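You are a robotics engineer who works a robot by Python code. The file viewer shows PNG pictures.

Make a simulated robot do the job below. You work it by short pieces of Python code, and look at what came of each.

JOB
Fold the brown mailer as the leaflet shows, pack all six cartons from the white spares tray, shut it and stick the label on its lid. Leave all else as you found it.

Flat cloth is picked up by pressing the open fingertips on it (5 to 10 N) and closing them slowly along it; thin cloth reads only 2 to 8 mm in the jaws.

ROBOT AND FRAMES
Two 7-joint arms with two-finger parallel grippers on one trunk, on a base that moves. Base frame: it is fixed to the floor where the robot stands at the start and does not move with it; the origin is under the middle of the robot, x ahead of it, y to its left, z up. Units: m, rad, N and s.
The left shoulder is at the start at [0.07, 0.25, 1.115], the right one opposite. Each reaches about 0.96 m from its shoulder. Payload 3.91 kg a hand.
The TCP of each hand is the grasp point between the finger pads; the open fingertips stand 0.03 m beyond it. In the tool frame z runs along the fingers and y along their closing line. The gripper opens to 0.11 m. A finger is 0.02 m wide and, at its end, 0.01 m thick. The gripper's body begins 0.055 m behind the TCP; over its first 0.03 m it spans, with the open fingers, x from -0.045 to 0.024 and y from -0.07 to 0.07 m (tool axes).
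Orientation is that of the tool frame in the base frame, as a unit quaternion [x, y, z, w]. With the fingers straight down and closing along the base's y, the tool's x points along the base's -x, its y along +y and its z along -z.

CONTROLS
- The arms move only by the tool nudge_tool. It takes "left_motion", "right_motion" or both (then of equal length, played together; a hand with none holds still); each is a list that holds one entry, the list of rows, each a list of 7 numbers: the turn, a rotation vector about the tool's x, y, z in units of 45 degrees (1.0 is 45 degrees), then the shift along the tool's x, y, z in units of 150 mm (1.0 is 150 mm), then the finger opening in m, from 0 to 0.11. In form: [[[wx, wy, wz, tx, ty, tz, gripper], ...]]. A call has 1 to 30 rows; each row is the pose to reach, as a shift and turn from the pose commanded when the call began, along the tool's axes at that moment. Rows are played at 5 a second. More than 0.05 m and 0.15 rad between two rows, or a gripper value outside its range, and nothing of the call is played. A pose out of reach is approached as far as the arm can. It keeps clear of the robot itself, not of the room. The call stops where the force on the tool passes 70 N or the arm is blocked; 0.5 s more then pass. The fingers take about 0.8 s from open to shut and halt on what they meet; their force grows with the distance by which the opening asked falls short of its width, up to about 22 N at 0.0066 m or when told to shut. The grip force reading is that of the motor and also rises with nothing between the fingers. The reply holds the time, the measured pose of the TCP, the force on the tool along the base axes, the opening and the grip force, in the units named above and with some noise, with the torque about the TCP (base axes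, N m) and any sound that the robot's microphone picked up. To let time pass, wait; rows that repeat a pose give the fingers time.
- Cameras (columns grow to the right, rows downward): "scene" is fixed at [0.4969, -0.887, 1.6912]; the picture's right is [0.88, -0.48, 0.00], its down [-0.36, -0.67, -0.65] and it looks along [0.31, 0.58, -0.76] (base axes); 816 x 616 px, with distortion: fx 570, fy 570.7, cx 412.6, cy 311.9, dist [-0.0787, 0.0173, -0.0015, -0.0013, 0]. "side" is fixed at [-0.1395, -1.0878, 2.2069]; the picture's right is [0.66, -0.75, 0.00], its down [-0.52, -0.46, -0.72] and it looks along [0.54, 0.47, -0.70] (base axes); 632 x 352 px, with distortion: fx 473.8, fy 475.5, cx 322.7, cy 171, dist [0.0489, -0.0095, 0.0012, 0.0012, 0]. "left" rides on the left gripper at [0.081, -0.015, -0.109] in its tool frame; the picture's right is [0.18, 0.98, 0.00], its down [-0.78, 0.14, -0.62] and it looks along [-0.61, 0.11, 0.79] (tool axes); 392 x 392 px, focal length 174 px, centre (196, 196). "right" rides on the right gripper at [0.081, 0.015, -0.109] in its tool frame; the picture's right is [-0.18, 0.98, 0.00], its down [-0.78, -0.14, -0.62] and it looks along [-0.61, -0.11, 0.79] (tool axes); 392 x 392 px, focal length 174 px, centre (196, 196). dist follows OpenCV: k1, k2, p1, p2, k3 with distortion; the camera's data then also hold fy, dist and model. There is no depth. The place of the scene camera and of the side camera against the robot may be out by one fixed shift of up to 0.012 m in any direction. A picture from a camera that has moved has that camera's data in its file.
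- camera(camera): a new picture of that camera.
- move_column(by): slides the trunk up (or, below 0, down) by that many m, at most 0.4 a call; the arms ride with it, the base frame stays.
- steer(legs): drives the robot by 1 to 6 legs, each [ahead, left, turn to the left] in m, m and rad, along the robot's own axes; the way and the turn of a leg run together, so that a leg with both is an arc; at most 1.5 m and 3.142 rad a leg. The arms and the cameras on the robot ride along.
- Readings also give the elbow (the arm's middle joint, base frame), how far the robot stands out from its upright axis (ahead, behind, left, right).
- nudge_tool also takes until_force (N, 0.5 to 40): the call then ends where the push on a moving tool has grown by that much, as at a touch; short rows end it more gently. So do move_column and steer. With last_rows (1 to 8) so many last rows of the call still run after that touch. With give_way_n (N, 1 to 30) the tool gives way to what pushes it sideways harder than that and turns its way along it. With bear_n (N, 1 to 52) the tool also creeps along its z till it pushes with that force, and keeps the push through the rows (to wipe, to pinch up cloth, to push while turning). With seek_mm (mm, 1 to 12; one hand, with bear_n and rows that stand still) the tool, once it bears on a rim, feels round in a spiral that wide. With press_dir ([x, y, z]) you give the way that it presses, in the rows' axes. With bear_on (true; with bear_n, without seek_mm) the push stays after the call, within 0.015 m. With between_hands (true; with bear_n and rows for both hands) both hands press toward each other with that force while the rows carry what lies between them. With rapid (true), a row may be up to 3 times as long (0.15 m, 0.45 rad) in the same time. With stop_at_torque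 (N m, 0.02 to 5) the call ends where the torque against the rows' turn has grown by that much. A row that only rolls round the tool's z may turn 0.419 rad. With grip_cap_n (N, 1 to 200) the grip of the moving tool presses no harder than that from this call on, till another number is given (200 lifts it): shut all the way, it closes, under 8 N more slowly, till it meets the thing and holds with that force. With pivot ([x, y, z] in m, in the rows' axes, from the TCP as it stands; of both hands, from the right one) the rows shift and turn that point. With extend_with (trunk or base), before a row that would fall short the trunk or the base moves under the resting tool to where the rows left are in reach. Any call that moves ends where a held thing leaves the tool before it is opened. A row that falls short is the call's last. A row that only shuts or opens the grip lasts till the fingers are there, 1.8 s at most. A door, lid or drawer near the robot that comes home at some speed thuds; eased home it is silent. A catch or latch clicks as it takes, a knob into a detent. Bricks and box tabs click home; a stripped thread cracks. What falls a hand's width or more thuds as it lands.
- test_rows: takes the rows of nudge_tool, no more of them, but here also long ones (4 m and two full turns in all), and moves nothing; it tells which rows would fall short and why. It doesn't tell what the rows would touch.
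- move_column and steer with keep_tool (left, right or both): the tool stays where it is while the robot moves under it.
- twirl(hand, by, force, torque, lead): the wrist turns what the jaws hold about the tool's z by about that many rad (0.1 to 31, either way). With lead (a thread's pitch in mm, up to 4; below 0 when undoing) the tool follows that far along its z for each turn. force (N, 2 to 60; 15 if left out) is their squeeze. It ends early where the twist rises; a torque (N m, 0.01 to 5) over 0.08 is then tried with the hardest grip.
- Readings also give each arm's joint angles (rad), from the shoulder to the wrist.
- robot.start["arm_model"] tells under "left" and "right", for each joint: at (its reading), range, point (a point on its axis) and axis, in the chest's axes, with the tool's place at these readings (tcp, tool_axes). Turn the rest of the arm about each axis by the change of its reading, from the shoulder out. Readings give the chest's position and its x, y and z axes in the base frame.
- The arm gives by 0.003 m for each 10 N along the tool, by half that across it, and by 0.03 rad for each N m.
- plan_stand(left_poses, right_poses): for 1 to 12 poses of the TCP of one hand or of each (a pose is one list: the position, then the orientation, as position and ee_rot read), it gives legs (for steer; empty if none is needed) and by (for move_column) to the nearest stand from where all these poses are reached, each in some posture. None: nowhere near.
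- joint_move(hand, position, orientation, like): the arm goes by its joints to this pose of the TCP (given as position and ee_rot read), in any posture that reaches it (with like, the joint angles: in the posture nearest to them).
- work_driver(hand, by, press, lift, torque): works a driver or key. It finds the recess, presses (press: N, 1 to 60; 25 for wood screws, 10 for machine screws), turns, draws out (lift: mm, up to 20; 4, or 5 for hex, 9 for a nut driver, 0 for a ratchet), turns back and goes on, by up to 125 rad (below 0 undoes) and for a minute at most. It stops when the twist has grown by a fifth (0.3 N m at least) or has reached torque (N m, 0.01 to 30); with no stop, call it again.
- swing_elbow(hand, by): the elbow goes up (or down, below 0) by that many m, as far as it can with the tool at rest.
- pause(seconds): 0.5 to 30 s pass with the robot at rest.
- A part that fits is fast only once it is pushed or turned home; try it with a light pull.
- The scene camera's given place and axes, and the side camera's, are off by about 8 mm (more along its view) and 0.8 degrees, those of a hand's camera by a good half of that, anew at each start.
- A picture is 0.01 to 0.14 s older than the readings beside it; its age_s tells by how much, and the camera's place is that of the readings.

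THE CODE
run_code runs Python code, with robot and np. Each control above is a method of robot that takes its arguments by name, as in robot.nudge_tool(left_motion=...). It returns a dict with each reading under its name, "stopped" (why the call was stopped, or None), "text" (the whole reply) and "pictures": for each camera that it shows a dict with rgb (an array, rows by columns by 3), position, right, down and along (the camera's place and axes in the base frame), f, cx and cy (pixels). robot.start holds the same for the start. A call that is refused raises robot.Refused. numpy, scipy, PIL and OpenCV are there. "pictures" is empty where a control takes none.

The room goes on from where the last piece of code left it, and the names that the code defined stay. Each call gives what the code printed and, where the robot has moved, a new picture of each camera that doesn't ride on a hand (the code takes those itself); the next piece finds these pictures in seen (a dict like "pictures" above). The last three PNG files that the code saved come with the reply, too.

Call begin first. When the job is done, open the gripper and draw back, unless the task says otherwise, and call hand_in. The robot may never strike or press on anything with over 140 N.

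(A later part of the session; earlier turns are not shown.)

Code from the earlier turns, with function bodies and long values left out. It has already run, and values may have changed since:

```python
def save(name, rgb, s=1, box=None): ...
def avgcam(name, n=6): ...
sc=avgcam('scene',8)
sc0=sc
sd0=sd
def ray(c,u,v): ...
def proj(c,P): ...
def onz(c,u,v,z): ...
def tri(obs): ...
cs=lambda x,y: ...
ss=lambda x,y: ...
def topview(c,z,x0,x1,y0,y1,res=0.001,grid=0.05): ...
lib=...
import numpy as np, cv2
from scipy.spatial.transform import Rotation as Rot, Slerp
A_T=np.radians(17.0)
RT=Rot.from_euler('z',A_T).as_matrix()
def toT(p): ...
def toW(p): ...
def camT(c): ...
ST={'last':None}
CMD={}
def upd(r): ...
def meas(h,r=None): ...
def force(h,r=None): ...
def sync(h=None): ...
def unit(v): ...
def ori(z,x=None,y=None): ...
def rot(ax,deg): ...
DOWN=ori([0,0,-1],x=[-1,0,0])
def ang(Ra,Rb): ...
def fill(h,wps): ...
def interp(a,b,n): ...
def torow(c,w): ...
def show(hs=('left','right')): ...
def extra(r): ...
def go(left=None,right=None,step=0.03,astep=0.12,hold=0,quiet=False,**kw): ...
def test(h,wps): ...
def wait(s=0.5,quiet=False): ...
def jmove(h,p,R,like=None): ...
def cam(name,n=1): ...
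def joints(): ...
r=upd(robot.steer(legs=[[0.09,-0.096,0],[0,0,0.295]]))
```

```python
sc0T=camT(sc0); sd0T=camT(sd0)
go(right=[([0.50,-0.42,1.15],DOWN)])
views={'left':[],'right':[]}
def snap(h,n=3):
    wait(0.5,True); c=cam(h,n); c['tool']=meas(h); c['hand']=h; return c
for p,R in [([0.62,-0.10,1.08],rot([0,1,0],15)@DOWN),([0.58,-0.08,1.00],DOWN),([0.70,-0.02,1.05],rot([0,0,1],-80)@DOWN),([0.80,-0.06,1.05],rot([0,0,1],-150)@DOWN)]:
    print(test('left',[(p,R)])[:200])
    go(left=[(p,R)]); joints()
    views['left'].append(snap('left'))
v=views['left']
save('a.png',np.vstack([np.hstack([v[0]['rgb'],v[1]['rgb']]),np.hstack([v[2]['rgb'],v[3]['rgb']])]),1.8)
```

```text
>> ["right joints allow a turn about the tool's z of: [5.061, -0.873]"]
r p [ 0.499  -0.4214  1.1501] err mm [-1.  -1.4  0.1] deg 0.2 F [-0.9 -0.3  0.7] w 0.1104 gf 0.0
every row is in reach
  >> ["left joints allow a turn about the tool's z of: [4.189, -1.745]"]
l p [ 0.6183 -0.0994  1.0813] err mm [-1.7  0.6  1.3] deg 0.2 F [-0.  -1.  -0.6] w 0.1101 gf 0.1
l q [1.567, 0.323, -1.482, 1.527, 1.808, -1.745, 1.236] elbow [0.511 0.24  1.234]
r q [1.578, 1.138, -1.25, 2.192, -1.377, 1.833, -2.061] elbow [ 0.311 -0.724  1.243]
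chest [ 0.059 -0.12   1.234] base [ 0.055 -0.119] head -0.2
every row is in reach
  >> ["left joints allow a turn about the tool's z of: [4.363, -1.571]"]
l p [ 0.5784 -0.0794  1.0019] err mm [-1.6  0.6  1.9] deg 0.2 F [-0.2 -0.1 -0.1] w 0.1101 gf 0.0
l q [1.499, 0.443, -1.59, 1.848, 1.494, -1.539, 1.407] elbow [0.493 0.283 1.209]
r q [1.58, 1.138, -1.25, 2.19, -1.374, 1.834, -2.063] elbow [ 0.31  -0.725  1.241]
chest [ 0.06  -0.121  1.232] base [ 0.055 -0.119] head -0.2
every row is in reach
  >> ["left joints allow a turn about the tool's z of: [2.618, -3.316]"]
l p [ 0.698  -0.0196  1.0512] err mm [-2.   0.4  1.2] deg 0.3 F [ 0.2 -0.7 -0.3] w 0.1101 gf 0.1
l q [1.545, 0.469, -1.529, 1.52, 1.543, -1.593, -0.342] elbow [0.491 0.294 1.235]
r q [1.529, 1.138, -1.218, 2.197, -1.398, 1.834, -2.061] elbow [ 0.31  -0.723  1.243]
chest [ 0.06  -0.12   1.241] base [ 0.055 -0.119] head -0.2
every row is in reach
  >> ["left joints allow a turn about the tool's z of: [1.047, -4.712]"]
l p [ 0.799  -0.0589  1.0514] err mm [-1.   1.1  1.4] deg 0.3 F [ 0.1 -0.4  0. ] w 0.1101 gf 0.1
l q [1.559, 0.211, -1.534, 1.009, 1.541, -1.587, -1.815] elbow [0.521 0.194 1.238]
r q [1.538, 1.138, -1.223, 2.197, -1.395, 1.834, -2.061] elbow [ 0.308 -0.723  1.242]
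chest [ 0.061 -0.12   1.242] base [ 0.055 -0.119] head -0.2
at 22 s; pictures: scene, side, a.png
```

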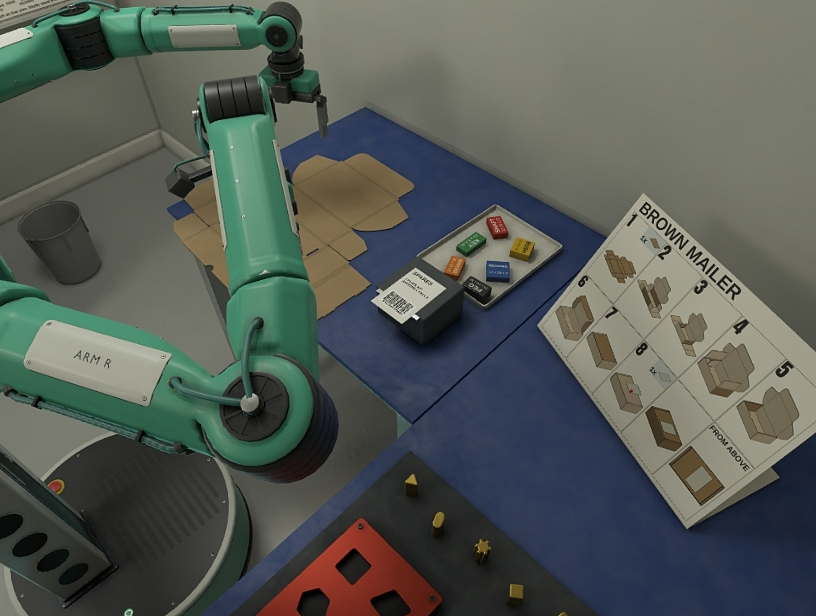

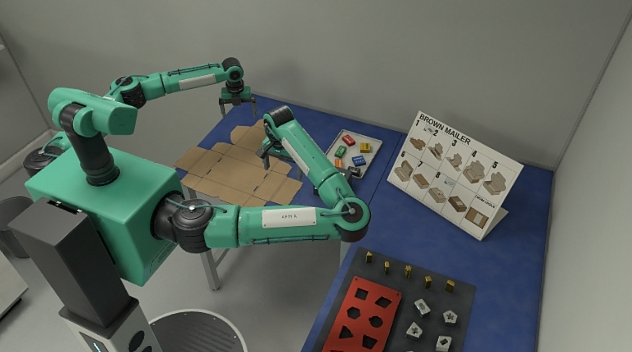

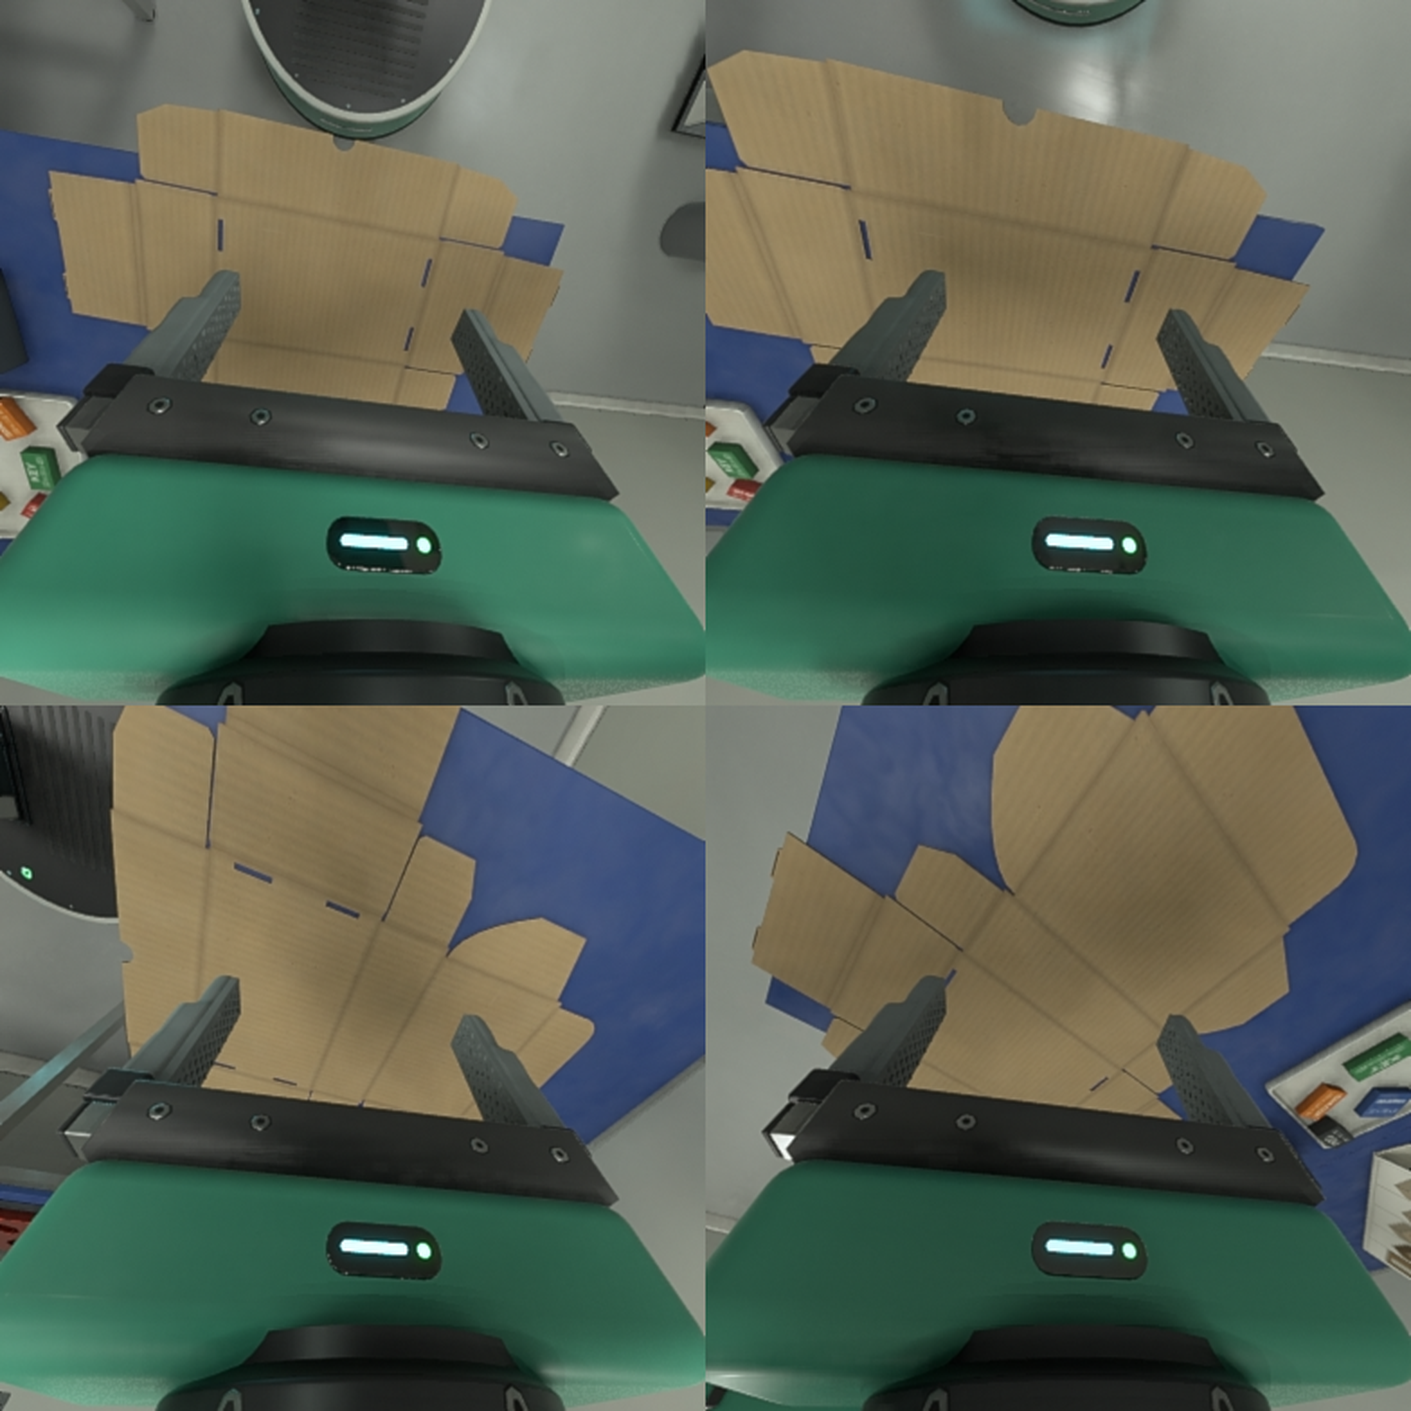

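```python
_old_extra=extra
def extra(r): return [l for l in _old_extra(r) if 'joints allow a turn' not in l]
C0=np.array([0.658,-0.115,0.866])
def aim(yaw,pitch,roll,d,C=C0):
    R=rot([0,0,1],yaw)@rot([0,1,0],pitch)@rot([1,0,0],roll)@DOWN
    return (C-R[:,2]*d,R,0.0)
for a in [(-170,0,0,0.2),(-120,15,0,0.16),(-60,0,-15,0.17),(0,0,-20,0.15),(0,-15,0,0.18),(35,10,0,0.2)]:
    w=aim(*a); t=test('left',[w])
    if 'every row' not in t: print(a,t[:200]); continue
    go(left=[w],quiet=True); views['left'].append(snap('left'))
go(left=[([0.55,0.2,1.12],DOWN)])
for a in [(0,0,0,0.2),(-30,10,10,0.16),(0,-15,0,0.18),(0,0,20,0.15),(60,0,15,0.17),(120,15,0,0.16),(170,0,0,0.2)]:
    w=aim(*a); t=test('right',[w])
    if 'every row' not in t: print(a,t[:200]); continue
    go(right=[w],quiet=True); views['right'].append(snap('right'))
joints()
v=views['left'][4:]+views['right']
print(len(v))
def mosaic(ims,n):
    ims=list(ims)+[np.zeros_like(ims[0])]*((-len(ims))%n)
    return np.vstack([np.hstack(ims[i:i+n]) for i in range(0,len(ims),n)])
save('a.png',mosaic([c['rgb'][:240] for c in v],4))
```

```text
l p [0.5473 0.2    1.1225] err mm [-2.7  0.   2.5] deg 0.3 F [-0.7 -0.3  0.3] w 0.0001 gf 17.8
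(60, 0, 15, 0.17) right hand would fall short: row 1 (row 1: joint 7 at its end (1 is at the shoulder); short by 0.01 m and 0.175 rad; another posture of the arm reaches the last pose; with extend_with the robot looks 
(120, 15, 0, 0.16) right hand would fall short: row 1 (row 1: joint 7 at its end (1 is at the shoulder); short by 0.044 m and 1.065 rad; another posture of the arm reaches the last pose; with extend_with the robot looks
(170, 0, 0, 0.2) right hand would fall short: row 1 (row 1: joint 7 at its end (1 is at the shoulder); short by 0.054 m and 2.042 rad; another posture of the arm reaches the last pose; with extend_with the robot looks
l q [1.468, 1.124, -1.274, 2.075, 1.625, -1.766, 0.953] elbow [0.316 0.484 1.239]
r q [1.278, 0.513, -1.339, 1.658, -1.669, 1.363, -2.046] elbow [ 0.471 -0.549  1.155]
chest [ 0.059 -0.118  1.254] base [ 0.055 -0.119] head -0.2
10
at 49 s; pictures: scene, side, a.png
```

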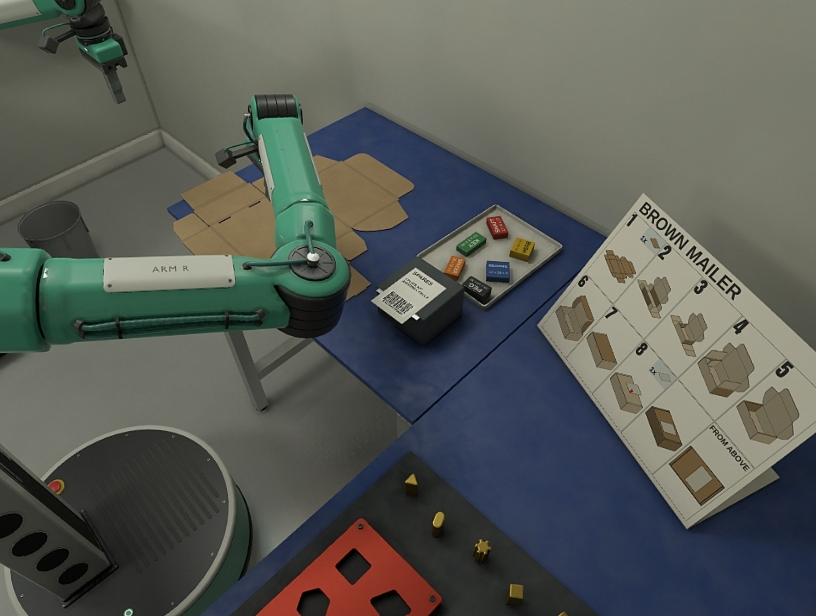

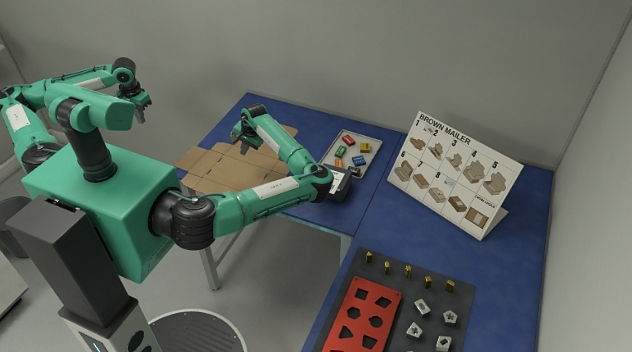

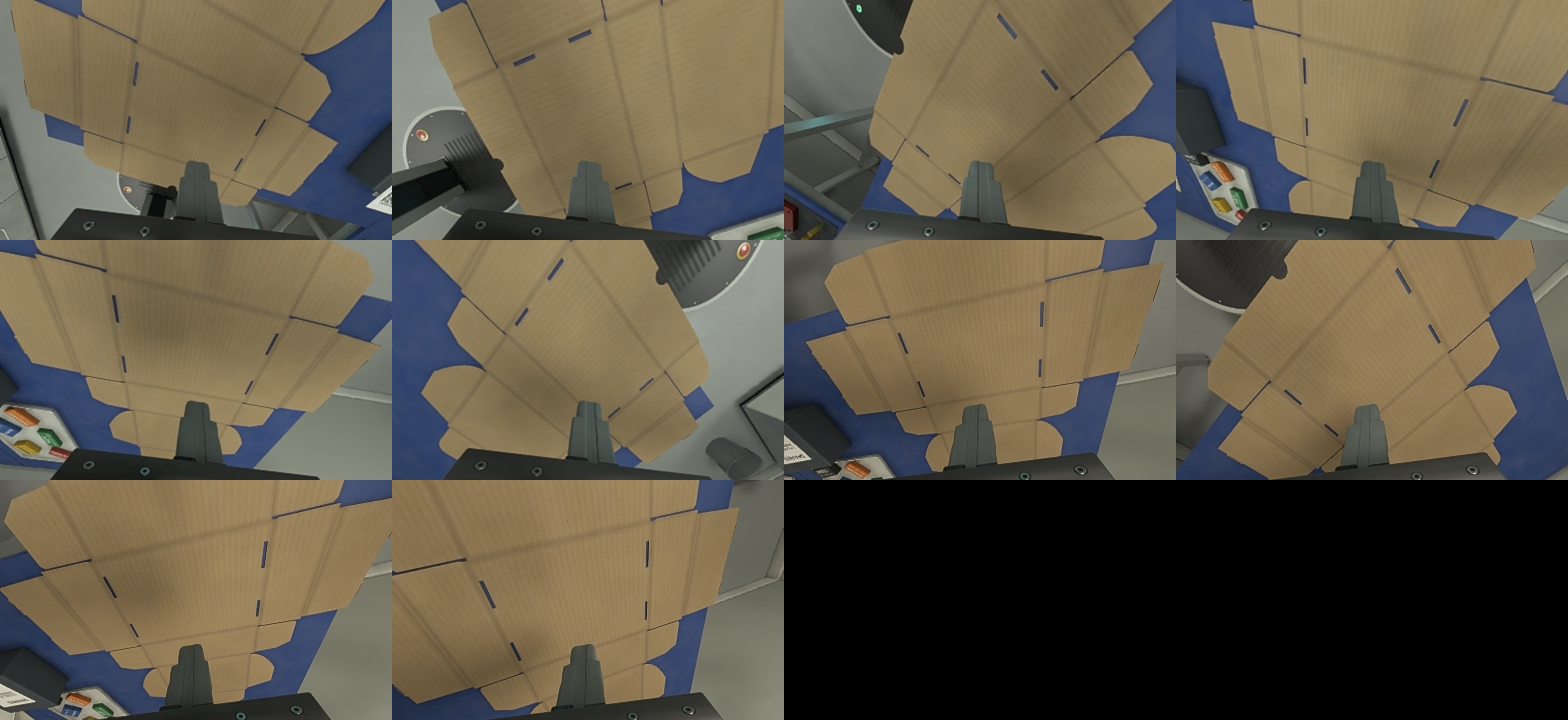

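```python
for a in [(-70,0,0,0.2),(-125,10,0,0.17),(-180,0,0,0.2),(-230,5,0,0.18)]:
    w=aim(*a); t=test('right',[w])
    if 'every row' not in t: print(a,t[:200]); continue
    go(right=[w],quiet=True); views['right'].append(snap('right'))
joints()
sl0=np.array([toT(p) for p in [[0.596,0.181,0.866],[0.672,0.202,0.866],[0.654,-0.033,0.866],[0.730,-0.013,0.866]]])
print(sl0)
def slots(c):
    im=c['rgb']; br=im[...,0]-im[...,2]
    m=(br<25).astype(np.uint8)
    n,lab,st,ce=cv2.connectedComponentsWithStats(m,connectivity=8)
    out={}
    for k,P in enumerate(sl0):
        uv=proj(c,P); best=None
        for i in range(1,n):
            if 8<st[i,4]<300:
                d=np.linalg.norm(onz(c,*(ce[i]+0.5),0.866)-P)
                if d<0.014 and (best is None or d<best[0]): best=(d,i)
        if best:
            mm=cv2.dilate((lab==best[1]).astype(np.uint8),np.ones((3,3)))>0
            ring=(cv2.dilate(mm.astype(np.uint8),np.ones((5,5)))>0)&~mm
            w=np.clip((np.median(im[...,0][ring])-im[...,0])/np.median(im[...,0][ring])/0.55,0,1)*mm
            vv,uu=np.nonzero(mm); ww=w[mm]
            # centroid on the table plane
            P3=np.array([onz(c,u+0.5,v+0.5,0.866) for u,v in zip(uu,vv)])
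            dist=np.linalg.norm(P3-c['position'],axis=1); ww=ww*dist**3
            out[k]=proj(c,(P3*ww[:,None]).sum(0)/ww.sum())
    return out
obs=[]
for h in views:
    for c in views[h]:
        s=slots(c); obs+= [(c,k,uv) for k,uv in s.items()]
print(len(obs))
from scipy.optimize import least_squares
def corr(c,d):
    p,R=c['tool']; dR=R@Rot.from_rotvec(d[3:6]).as_matrix()@R.T
    o=dict(c); o['position']=c['position']+R@d[:3]
    for k in ('right','down','along'): o[k]=dR@c[k]
    return o
def res(x):
    D={'left':x[:6],'right':x[6:12]}; P=np.c_[x[12:20].reshape(4,2),np.full(4,x[20])]
    r=[proj(corr(c,D[c['hand']]),P[k])-uv for c,k,uv in obs]
    return np.r_[np.concatenate(r),x[:3]/0.004*0.3,x[6:9]/0.004*0.3,x[3:6]/0.008*0.3,x[9:12]/0.008*0.3]
x0=np.r_[np.zeros(12),sl0[:,:2].ravel(),0.866]
s=least_squares(res,x0,loss='soft_l1',f_scale=0.5,x_scale=0.001)
print(np.std(res(x0)),np.std(res(s.x)),np.abs(res(s.x)).max()); print(s.x)
CAL={'left':s.x[:6],'right':s.x[6:12]}
```

```text
l q [1.47, 1.122, -1.274, 2.077, 1.625, -1.766, 0.953] elbow [0.312 0.481 1.24 ]
r q [1.393, 0.22, -1.381, 1.548, -1.829, 1.766, 2.159] elbow [ 0.514 -0.438  1.187]
chest [ 0.061 -0.116  1.254] base [ 0.055 -0.119] head -0.2
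[[ 0.6229 -0.0012  0.866 ]
 [ 0.7017 -0.0033  0.866 ]
 [ 0.6158 -0.2228  0.866 ]
 [ 0.6943 -0.2259  0.866 ]]
28
4.625632844731997 0.33440568825844325 1.2900954657864077
[-0.0036  0.0061  0.0043  0.0108  0.0023  0.0006 -0.0003  0.0015  0.0029 -0.0077  0.0016  0.0042  0.6086 -0.0108  0.6872 -0.0099  0.6069 -0.2274  0.685
 -0.2283  0.8612]
at 60 s; pictures: scene, side
```

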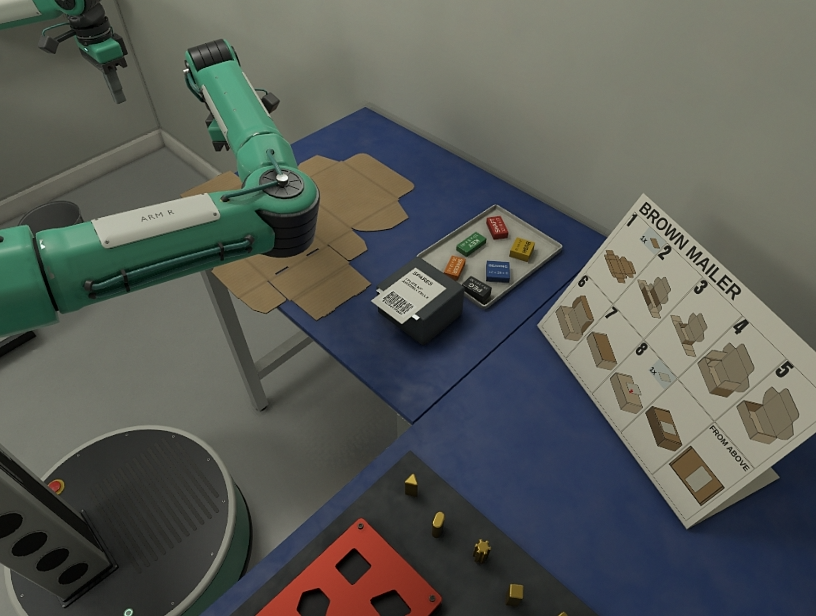

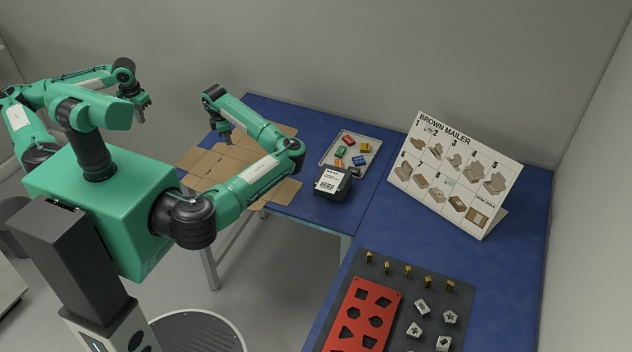

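```python
sl0=np.c_[s.x[12:20].reshape(4,2),np.full(4,0.866)]
obs=[]
for h in views:
    for c in views[h]:
        obs+= [(c,k,uv) for k,uv in slots(c).items()]
print(len(obs))
s=least_squares(res,s.x,loss='soft_l1',f_scale=0.5,x_scale=0.001)
print(np.std(res(s.x)),np.abs(res(s.x)).max()); print(s.x)
def touch(h,d,dist,f=3,step=0.002,quiet=False):
    p,R,g=CMD[h]
    return go(**{h:[(p+unit(d)*dist,R,g)]},step=step,until_force=f,quiet=quiet)
go(right=[([0.66,-0.115,1.0],DOWN)])
go(right=[([0.66,-0.115,0.915],DOWN)])
r=touch('right',[0,0,-1],0.03,3,0.001); wait(0.6)
```

```text
61
0.4972520539114894 1.7817672494319368
[-0.0015  0.0032 -0.0001  0.0033  0.0004 -0.0006  0.0015  0.0013  0.0005 -0.0075 -0.0014  0.0007  0.6079 -0.0089  0.6868 -0.0096  0.6064 -0.2289  0.6854
 -0.2296  0.8611]
  >> ['right hand out of reach, approached as far as the arm can: row 11 (row 11: joint 3, 7 at its end (1 is at the shoulder); short by 0.002 m and 0.07 rad)']
r p [ 0.658  -0.1087  1.0203] err mm [-2.   6.3 20.3] deg 59.8 F [ 0.  -0.2 -1.2] w 0.0000 gf 17.3
  >> ['right hand out of reach, approached as far as the arm can: row 2 (row 2: joint 3, 7 at its end (1 is at the shoulder); short by 0.03 m and 0.017 rad)']
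r p [ 0.6564 -0.1087  0.9955] err mm [-3.6  6.3 80.5] deg 59.3 F [0.2 0.3 0.8] w 0.0000 gf 17.2
r p [ 0.6563 -0.1108  0.9649] err mm [-3.7  4.2 79.9] deg 59.3 F [ 1.2 -0.2  0.4] w 0.0000 gf 17.0
l p [0.5471 0.2008 1.1217] err mm [-2.9  0.8  1.7] deg 0.3 F [ 0.1 -0.2  0. ] w 0.0001 gf 16.9
r p [ 0.6564 -0.1108  0.965 ] err mm [-3.6  4.2 80. ] deg 59.3 F [ 0.2 -0.   0.1] w 0.0000 gf 17.4
at 71 s; pictures: scene, side
```

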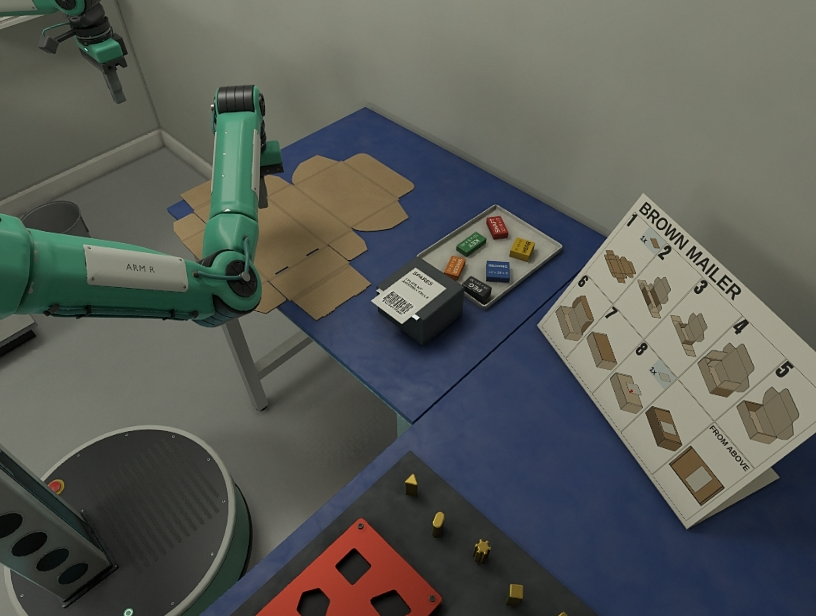

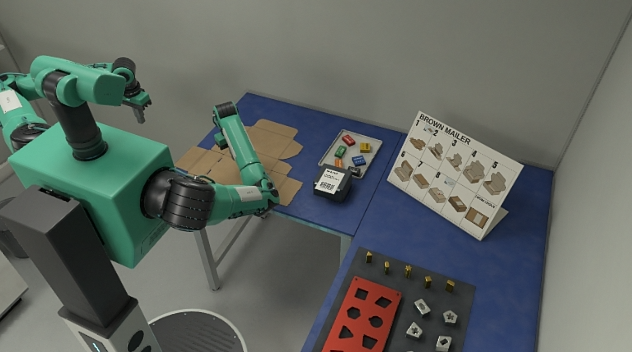

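```python
lib=lib.replace("        if r['stopped'] or any(","        if any('out of reach' in l for l in ex):\n            for h in paths: sync(h)\n            show(list(paths)); raise RuntimeError('fell short')\n        if r['stopped'] or any(")
lib=lib.replace("and l.strip(): out.append(l)","and l.strip() and 'joints allow a turn' not in l: out.append(l)")
keep=(ST,CMD); open('lib.py','w').write(lib); exec(lib); ST,CMD=keep
sync(); joints()
p,R,g=CMD['right']
go(right=[(p+[0,0,0.08],rot([0,0,1],40)@R),(p+[0,0,0.1],rot([0,0,1],150)@R)]); joints()
go(right=[([0.66,-0.115,1.05],rot([0,0,1],-70)@DOWN),([0.66,-0.115,1.05],DOWN)]); joints()
```

```text
l q [1.353, 1.136, -1.34, 2.089, 1.501, -1.639, 0.941] elbow [0.309 0.485 1.29 ]
r q [0.803, 0.052, -0.862, 1.396, -2.51, 1.929, 2.99] elbow [ 0.421 -0.373  1.058]
chest [ 0.059 -0.116  1.326] base [ 0.055 -0.119] head -0.2
r p [ 0.6556 -0.1126  1.0663] err mm [-0.7 -1.8  1.3] deg 0.1 F [-0.3  0.2  1. ] w 0.0000 gf 17.3
l q [1.351, 1.138, -1.34, 2.089, 1.499, -1.639, 0.941] elbow [0.308 0.484 1.292]
r q [1.295, 0.272, -1.374, 1.539, -1.873, 1.642, 0.71] elbow [ 0.501 -0.46   1.224]
chest [ 0.06  -0.117  1.327] base [ 0.055 -0.119] head -0.2
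r p [ 0.6594 -0.1167  1.0498] err mm [-0.6 -1.7 -0.2] deg 0.5 F [ 0.3 -0.6  1.1] w 0.0000 gf 16.8
l q [1.351, 1.138, -1.34, 2.089, 1.501, -1.639, 0.941] elbow [0.308 0.484 1.292]
r q [1.408, 0.271, -1.562, 1.494, -1.733, 1.525, -1.916] elbow [ 0.513 -0.459  1.263]
chest [ 0.06  -0.117  1.327] base [ 0.055 -0.119] head -0.2
at 81 s; pictures: scene, side
```

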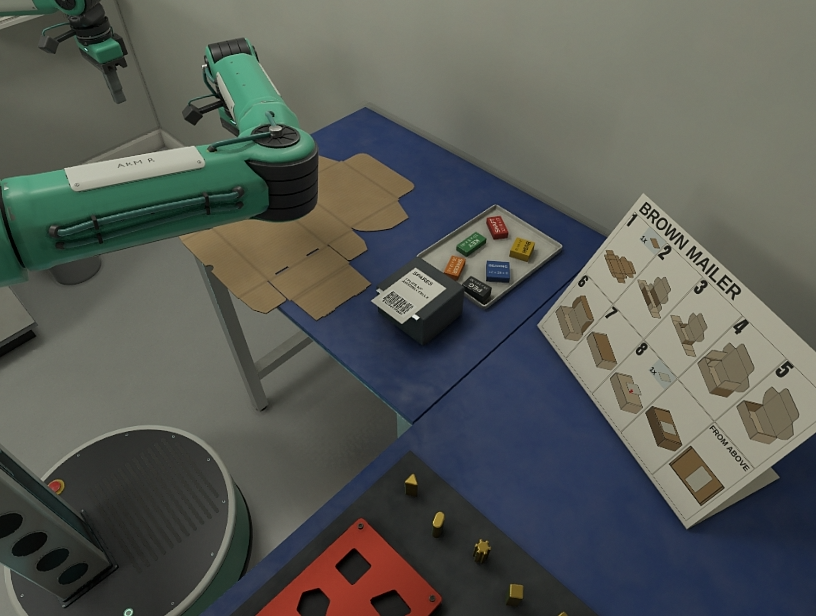

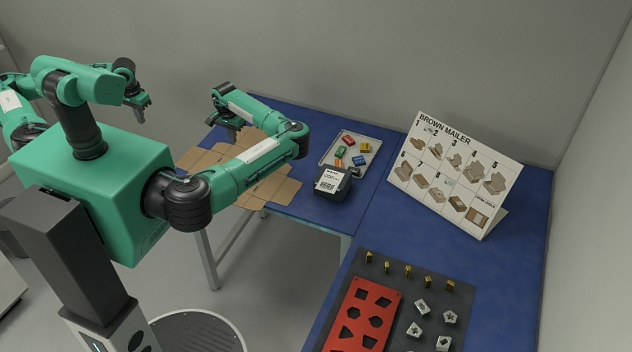

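```python
go(right=[([0.66,-0.115,0.905],DOWN)])
r=touch('right',[0,0,-1],0.025,3,0.001); wait(0.6)
go(right=[(CMD['right'][0]+[0,0,-0.001],)],hold=4)
go(right=[([0.66,-0.115,0.95],DOWN),([0.60,-0.42,0.95],DOWN),([0.60,-0.42,0.905],DOWN)]) if False else None
go(right=[([0.66,-0.115,0.95],DOWN),([0.83,-0.335,0.95],DOWN)]) if False else None
go(right=[([0.66,-0.115,0.96],DOWN),([0.98,-0.15,0.96],DOWN)]) if False else None
go(right=[([0.66,-0.115,0.96],DOWN)])
save('a.png',topview(sc0T,0.866,0.45,1.25,-0.7,0.25,res=0.001))
```

```text
r p [ 0.662  -0.1147  0.9046] err mm [ 2.   0.3 -0.4] deg 0.4 F [-0.2 -0.4  0.1] w 0.0000 gf 17.3
  >> ["stopped in row 15 (right hand): the force on the tool changed by as much as was asked; the commanded pose now lies on the row's line, as far along as the tool got"]
  STOPPED stopped in row 15 (right hand): the force on the tool changed by as much as was asked; the commanded pose now lies on the row's line, as far along as the tool got
r p [ 0.6615 -0.1149  0.8929] err mm [0. 0. 0.] deg 0.0 F [-0.1 -0.2  0.2] w 0.0000 gf 17.2
l p [0.5471 0.2008 1.1218] err mm [0.  0.  0.1] deg 0.0 F [ 0.  -0.3 -0. ] w 0.0001 gf 17.5
r p [ 0.6615 -0.1149  0.8929] err mm [0. 0. 0.] deg 0.1 F [-0.7 -0.2  0.2] w 0.0000 gf 17.2
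r p [ 0.6618 -0.1149  0.8929] err mm [0.3 0.  1. ] deg 0.0 F [-0.6 -0.3  2.8] w 0.0000 gf 17.4
r p [ 0.6592 -0.1171  0.9609] err mm [-0.8 -2.1  0.9] deg 0.6 F [-0.1  0.6  0.2] w 0.0000 gf 17.4
at 89 s; pictures: scene, side, a.png
```

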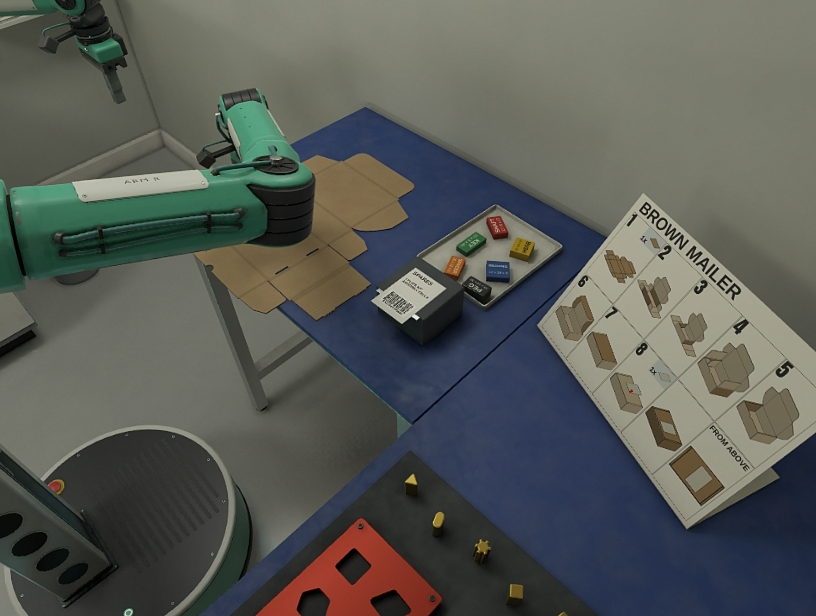

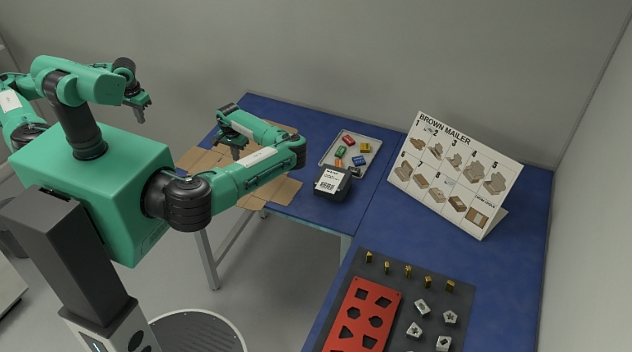

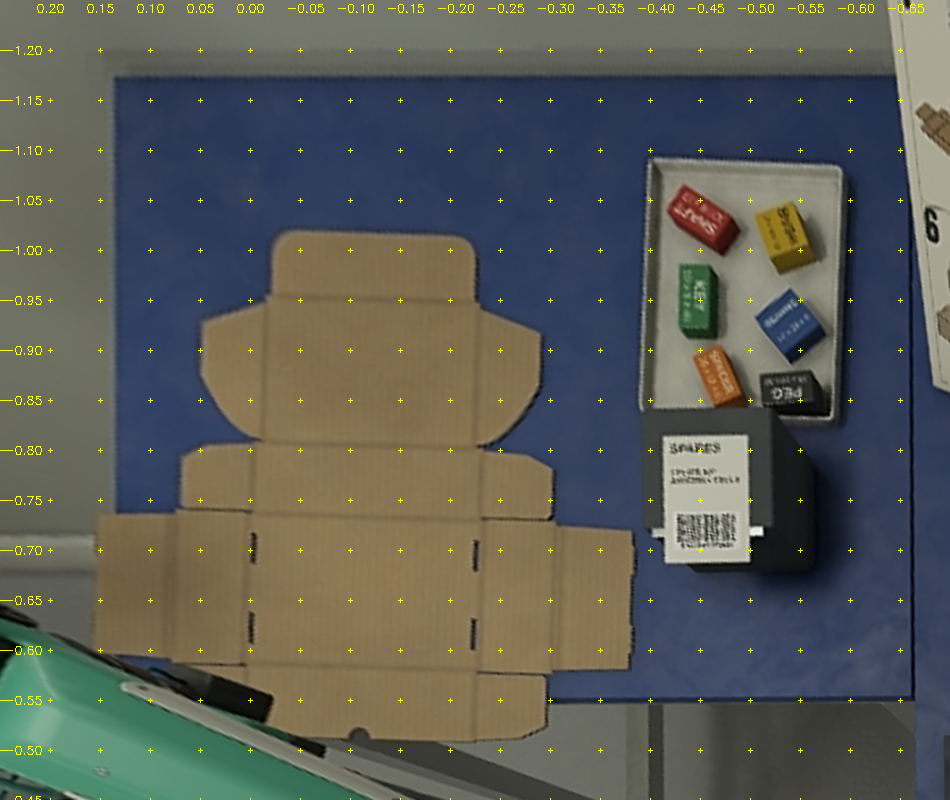

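```python
lib=lib.replace("        if ex: print('  >>',ex)\n        if any(","        if [l for l in ex if l!=r['stopped']]: print('  >>',[l for l in ex if l!=r['stopped']])\n        if any(").replace("print('  STOPPED',r['stopped'])\n            for","print('  STOPPED',r['stopped'][:90])\n            for")
keep=(ST,CMD); open('lib.py','w').write(lib); exec(lib); ST,CMD=keep
go(right=[([0.50,-0.35,1.05],DOWN)],quiet=True)
go(left=[([0.77,0.10,1.0],DOWN),([0.77,0.10,0.905],DOWN)],quiet=True)
r=touch('left',[0,0,-1],0.025,3,0.001)
go(left=[(CMD['left'][0]+[0,0,-0.001],)],hold=4)
go(left=[([0.77,0.10,0.95],),([0.63,-0.03,0.95],),([0.63,-0.03,0.90],)],quiet=True)
r=touch('left',[0,0,-1],0.025,3,0.001)
go(left=[(CMD['left'][0]+[0,0,-0.001],)],hold=4)
go(left=[([0.63,-0.03,1.0],)],quiet=True)
def res2(x): return np.r_[res(x),(x[20]-0.862)/0.0003]
s=least_squares(res2,s.x,loss='soft_l1',f_scale=0.5,x_scale=0.001); print(np.std(res(s.x)),s.x)
CAL={'left':s.x[:6],'right':s.x[6:12]}
def composite(vs,z,x0,x1,y0,y1,rs):
    xs=np.arange(x1,x0,-rs); ys=np.arange(y1,y0,-rs); X,Y=np.meshgrid(xs,ys,indexing='ij'); P=np.stack([X,Y,np.full_like(X,z)],-1)
    acc=np.zeros(X.shape+(3,)); W=np.zeros(X.shape)+1e-12
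    for c in vs:
        uv=proj(c,P).astype(np.float32); d=P-c['position']; dist=np.linalg.norm(d,axis=-1)
        ok=(uv[...,0]>2)&(uv[...,0]<390)&(uv[...,1]>2)&(uv[...,1]<145)&(d@c['along']>0)
        w=ok*((-d[...,2]/dist)/(d@c['along'])**2/100)**4
        o=cv2.remap(c['rgb'].astype(np.float32),uv[...,0]-0.5,uv[...,1]-0.5,cv2.INTER_CUBIC)
        acc+=o*w[...,None]; W+=w
    return np.clip(acc/W[...,None],0,255)
def gridon(o,x0,x1,y0,y1,rs,grid=0.05):
    o=np.ascontiguousarray(o.astype(np.uint8))
    for x in np.arange(np.ceil(x0/grid)*grid,x1,grid):
        r=int(round((x1-x)/rs)); cv2.putText(o,'%.2f'%x,(2,r+4),0,0.4,(255,255,0),1)
        for y in np.arange(np.ceil(y0/grid)*grid,y1,grid):
            cv2.drawMarker(o,(int(round((y1-y)/rs)),r),(255,255,0),cv2.MARKER_CROSS,5,1)
    for y in np.arange(np.ceil(y0/grid)*grid,y1,grid):
        cv2.putText(o,'%.2f'%y,(int(round((y1-y)/rs))-14,12),0,0.4,(255,255,0),1)
    return o
vs=[corr(c,CAL[h]) for h in views for c in views[h]]
bx=(0.48,1.04,-0.42,0.18,0.0004)
save('a.png',gridon(composite(vs,0.862,*bx),*bx))
```

```text
STOPPED stopped in row 19 (left hand): the force on the tool changed by as much as was asked; the 
l p [0.7704 0.0991 0.8898] err mm [0. 0. 0.] deg 0.0 F [-0.3 -0.3 -0.1] w 0.0001 gf 17.6
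l p [0.7701 0.0992 0.8898] err mm [-0.3  0.1  1. ] deg 0.1 F [ 2.6 -0.5  2.6] w 0.0001 gf 17.3
  STOPPED stopped in row 11 (left hand): the force on the tool changed by as much as was asked; the 
l p [ 0.632  -0.0299  0.8925] err mm [0. 0. 0.] deg 0.0 F [ 0.3 -0.8  0.5] w 0.0001 gf 17.3
l p [ 0.6323 -0.0305  0.8924] err mm [ 0.3 -0.6  0.9] deg 0.1 F [0.4 0.7 2.3] w 0.0001 gf 17.4
0.49838867088679384 [-0.0018  0.0031 -0.0004  0.0033  0.0011 -0.0009  0.0012  0.0016  0.0002 -0.0069 -0.0008  0.0004  0.6079 -0.0091  0.6867 -0.0097  0.6065 -0.2287  0.6854
 -0.2294  0.862 ]
at 109 s; pictures: scene, side, a.png
```

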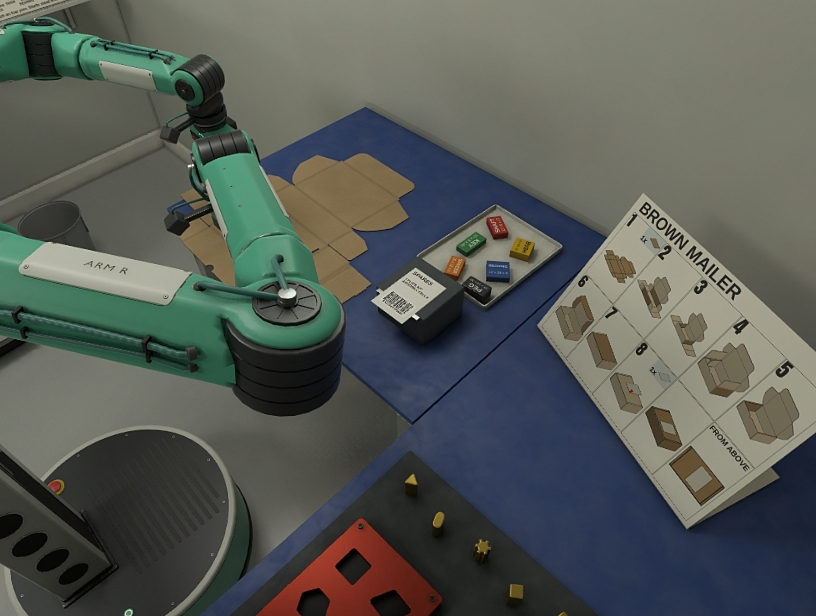

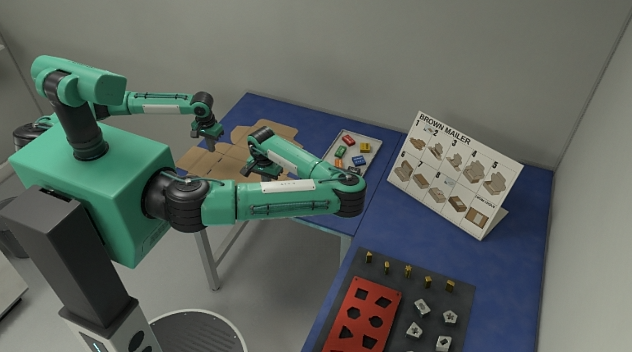

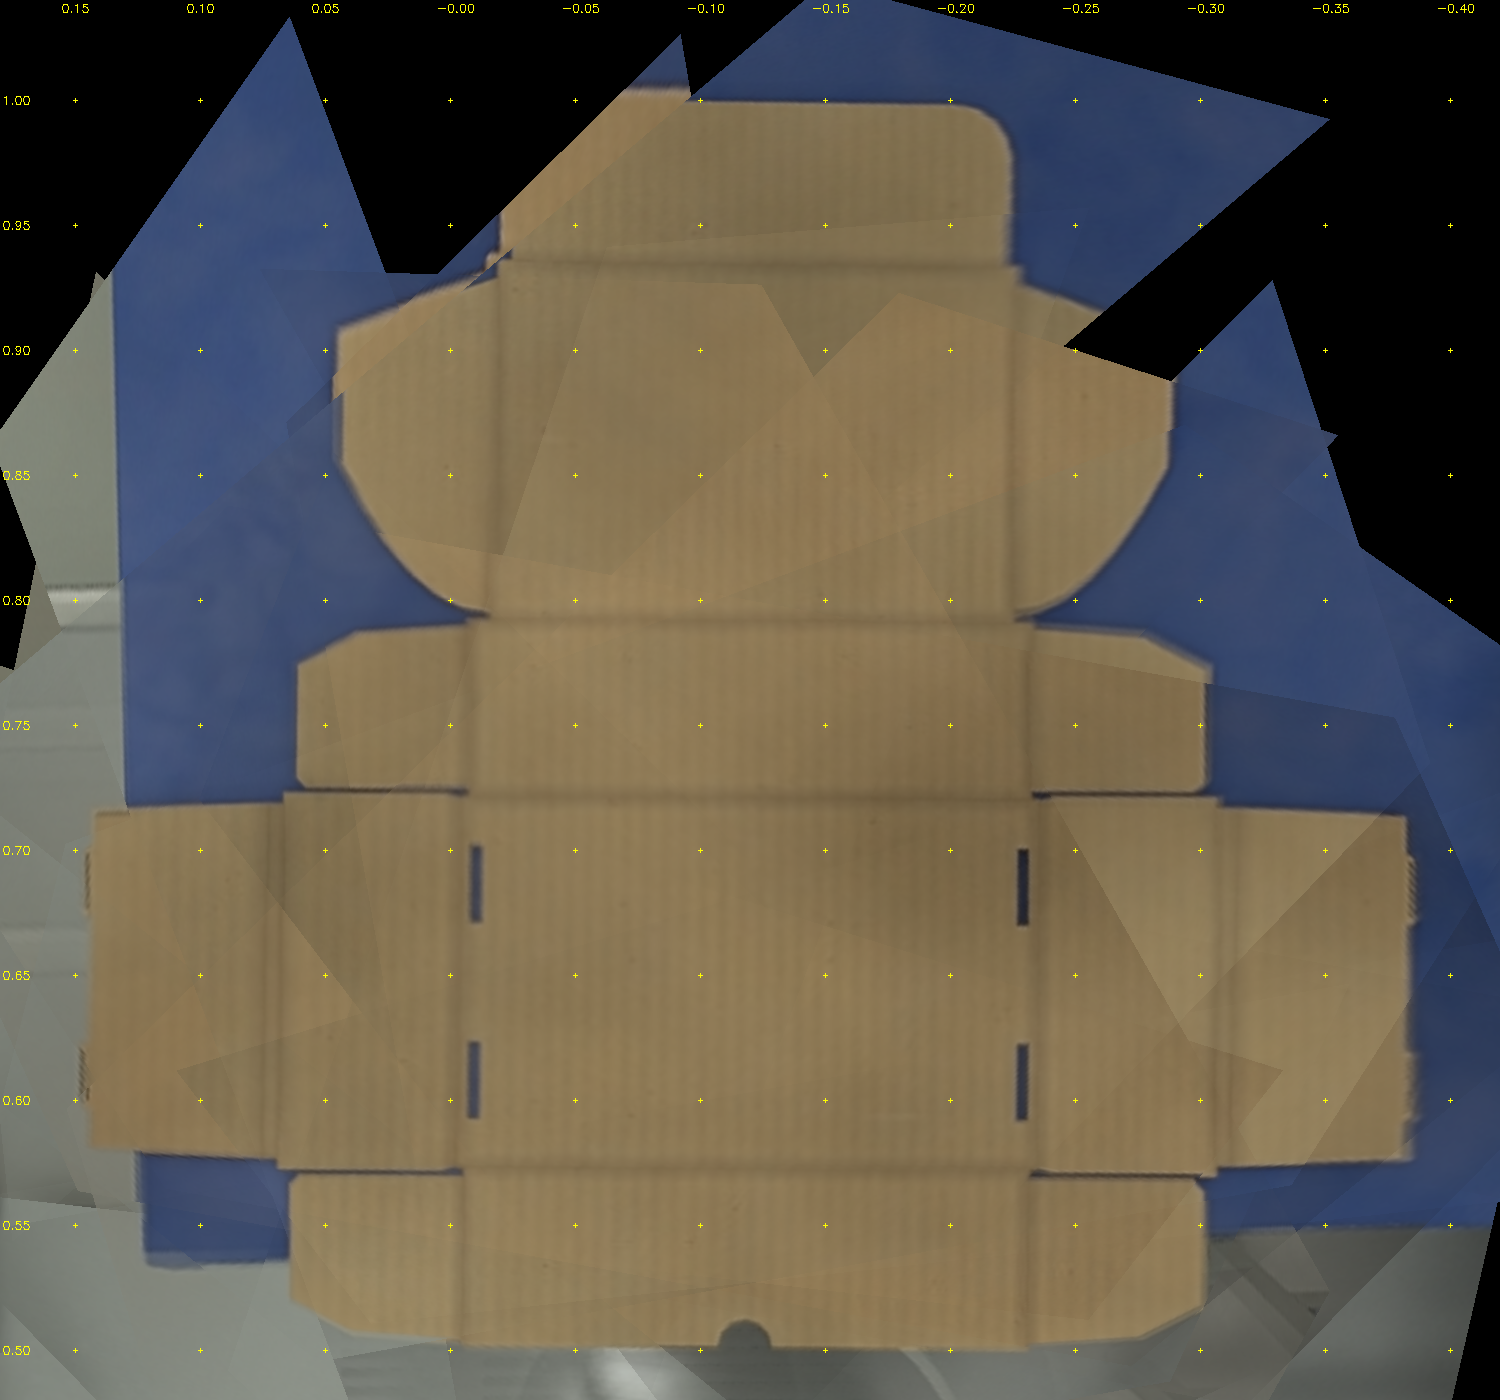

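```python
lib2=r'''
ZT=0.860; TH=0.003
def Tr(p=(0,0,0),R=None):
    M=np.eye(4); M[:3,3]=p
    if R is not None: M[:3,:3]=R
    return M
def hinge(pt,ax,deg): 
    return Tr(pt)@Tr(R=rot(ax,deg))@Tr(-np.asarray(pt,float))
D2=0.074; W2=0.116; EY=0.1122; LY=0.103
def mir(P): return [(x,-y) for x,y in P]
POLY={'floor':[(-D2,-W2),(D2,-W2),(D2,W2),(-D2,W2)],
 'front':[(-D2,-EY),(-D2,EY),(-0.146,EY),(-0.146,-EY)],
 'back':[(D2,-EY),(D2,EY),(0.1445,EY),(0.1445,-EY)],
 'lid':[(0.1445,-LY),(0.1445,LY),(0.2875,LY),(0.2875,-LY)],
 'tuck':[(0.2875,-0.102),(0.2875,0.102),(0.335,0.102),(0.348,0.096),(0.353,0.083),(0.353,-0.083),(0.348,-0.096),(0.335,-0.102)],
 'feL':[(-0.0765,EY),(-0.0765,0.179),(-0.081,0.1825),(-0.127,0.1825),(-0.141,0.157),(-0.1435,EY)],
 'beL':[(0.0765,EY),(0.0765,0.179),(0.081,0.1825),(0.127,0.1825),(0.140,0.157),(0.1425,EY)],
 'oL':[(-0.075,W2),(0.075,W2),(0.075,0.188),(-0.075,0.188)],
 'sL':[(-0.072,0.188),(0.072,0.188),(0.072,0.194),(-0.072,0.194)],
 'iL':[(-0.072,0.194),(0.072,0.194),(0.068,0.263),(-0.068,0.263)],
 'dL':[(0.147,LY),(0.150,0.119),(0.16,0.133),(0.18,0.149),(0.209,0.164),(0.261,0.164),(0.281,LY)]}
for k in ('fe','be','o','s','i','d'): POLY[k+'R']=mir(POLY[k+'L'])
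HZ=0.0015
JOINT={'front':('floor',(-D2,0,HZ),(0,1,0)),'back':('floor',(D2,0,HZ),(0,-1,0)),'lid':('back',(0.1445,0,HZ),(0,-1,0)),'tuck':('lid',(0.2875,0,HZ),(0,-1,0))}
for sname,sg in (('L',1),('R',-1)):
    JOINT['fe'+sname]=('front',(0,sg*EY,HZ),(sg,0,0)); JOINT['be'+sname]=('back',(0,sg*EY,HZ),(sg,0,0))
    JOINT['o'+sname]=('floor',(0,sg*W2,HZ),(sg,0,0)); JOINT['s'+sname]=('o'+sname,(0,sg*0.188,HZ),(sg,0,0)); JOINT['i'+sname]=('s'+sname,(0,sg*0.194,HZ),(sg,0,0))
    JOINT['d'+sname]=('lid',(0,sg*LY,HZ),(sg,0,0))
def frames(S):
    F={'floor':Tr((S['x'],S['y'],ZT+S.get('z',0)),rot([0,0,1],S['yaw'])@rot([0,1,0],S.get('pitch',0))@rot([1,0,0],S.get('roll',0)))}
    for k,(par,pt,ax) in JOINT.items(): F[k]=F[par]@hinge(pt,ax,S.get(k,0))
    return F
def pt(S,k,x,y,z=HZ): return (frames(S)[k]@np.array([x,y,z,1]))[:3]
def polys(S,z=HZ):
    F=frames(S); return {k:(np.c_[np.array(P),np.full(len(P),z),np.ones(len(P))]@F[k].T)[:,:3] for k,P in POLY.items()}
def overlay(c,S=None,s=3,box=None,keys=None,pts=None,gain=1.0,col=(0,255,255)):
    im=np.clip(np.asarray(c['rgb'])*gain,0,255).astype(np.uint8)
    box=box or (0,0,im.shape[1],im.shape[0]); im=im[box[1]:box[3],box[0]:box[2]]
    im=np.ascontiguousarray(cv2.resize(im,None,fx=s,fy=s,interpolation=cv2.INTER_CUBIC))
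    def px(P): return (proj(c,P)-np.array(box[:2]))*s-0.5
    if S is not None:
        for k,P in polys(S).items():
            if keys and k not in keys: continue
            Q=np.concatenate([np.linspace(P[i],P[(i+1)%len(P)],6) for i in range(len(P))])
            if ((Q-c['position'])@c['along']).min()<0.02: continue
            cv2.polylines(im,[np.round(px(Q)*8).astype(np.int32)],True,col,1,cv2.LINE_AA,3)
    for P in (pts if pts is not None else []):
        cv2.drawMarker(im,tuple(int(round(v)) for v in px(np.asarray(P))),(255,0,255),cv2.MARKER_CROSS,9,1)
    return im
def corrw(c,d):
    o=dict(c); dR=Rot.from_rotvec(d[3:6]).as_matrix(); o['position']=c['position']+d[:3]
    for k in ('right','down','along'): o[k]=dR@c[k]
    return o
def view(name,n=2):
    c=cam(name,n)
    if name in ('left','right'):
        c['tool']=meas(name); c['hand']=name; return corr(c,CAL[name])
    return corrw(c,CAL[name])
'''
open('lib2.py','w').write(lib2); exec(lib2)
S={'x':0.6467,'y':-0.1192,'yaw':-0.45}
S0=dict(S)
# scene picks (3.5x crop at 170,130)
pk=[('floor',0.039,0.110,296,260),('floor',-0.039,0.110,192,314),('floor',0.039,-0.110,499,428),('floor',-0.039,-0.110,392,491),
    ('floor',-0.068,-0.263,514,667),('floor',0.068,-0.263,703,538),('floor',0.068,0.263,210,143),('floor',0.261,-0.164,833,305),('floor',0.261,0.164,517,87),('floor',0.127,-0.1825,691,417),('floor',-0.127,-0.1825,337,641)]
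def r1(d): return np.r_[np.concatenate([proj(corrw(sc0T,d),pt(S,k,x,y,0.003))-np.array([170+u/3.5,130+v/3.5]) for k,x,y,u,v in pk]),d[:3]/0.012*0.4,d[3:]/0.014*0.4]
s1=least_squares(r1,np.zeros(6),x_scale=0.001,loss='soft_l1'); print(s1.x,np.round(s1.fun,1)); CAL['scene']=s1.x
pk2=[(-0.068,0.263,97,382),(0.068,0.263,168,307),(0.068,-0.263,611,453),(0.261,-0.164,611,307),(-0.068,-0.263,553,545),(0.127,-0.1825,568,388),(0.261,0.164,347,222),(0.039,-0.11,463,423)]
def r2(d): return np.r_[np.concatenate([proj(corrw(sd0T,d),pt(S,'floor',x,y,0.003))-np.array([150+u/4,70+v/4]) for x,y,u,v in pk2]),d[:3]/0.012*0.4,d[3:]/0.014*0.4]
s2=least_squares(r2,np.zeros(6),x_scale=0.001,loss='soft_l1'); print(s2.x,np.round(s2.fun,1)); CAL['side']=s2.x
save('a.png',overlay(corrw(sc0T,CAL['scene']),S,4,(160,130,440,340)))
```

```text
[ 0.0121 -0.0022 -0.007  -0.0046  0.0013  0.0215] [-0.1 -0.1  0.1  0.   0.2 -0.   0.1  0.4 -0.2 -0.3  0.5  0.1 -0.  -0.4 -0.3 -0.5 -0.1  0.4 -0.1  0.3 -0.1 -0.   0.4 -0.1 -0.2 -0.1  0.   0.6]
[-0.0021  0.0137  0.0046 -0.0026  0.0018 -0.0046] [-1.   0.5  1.1 -0.8  0.5 -0.6 -0.3 -0.4 -0.9 -0.   0.   0.4  0.2  0.6  0.2  0.2 -0.1  0.5  0.2 -0.1  0.1 -0.1]
at 109 s; pictures: a.png
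```

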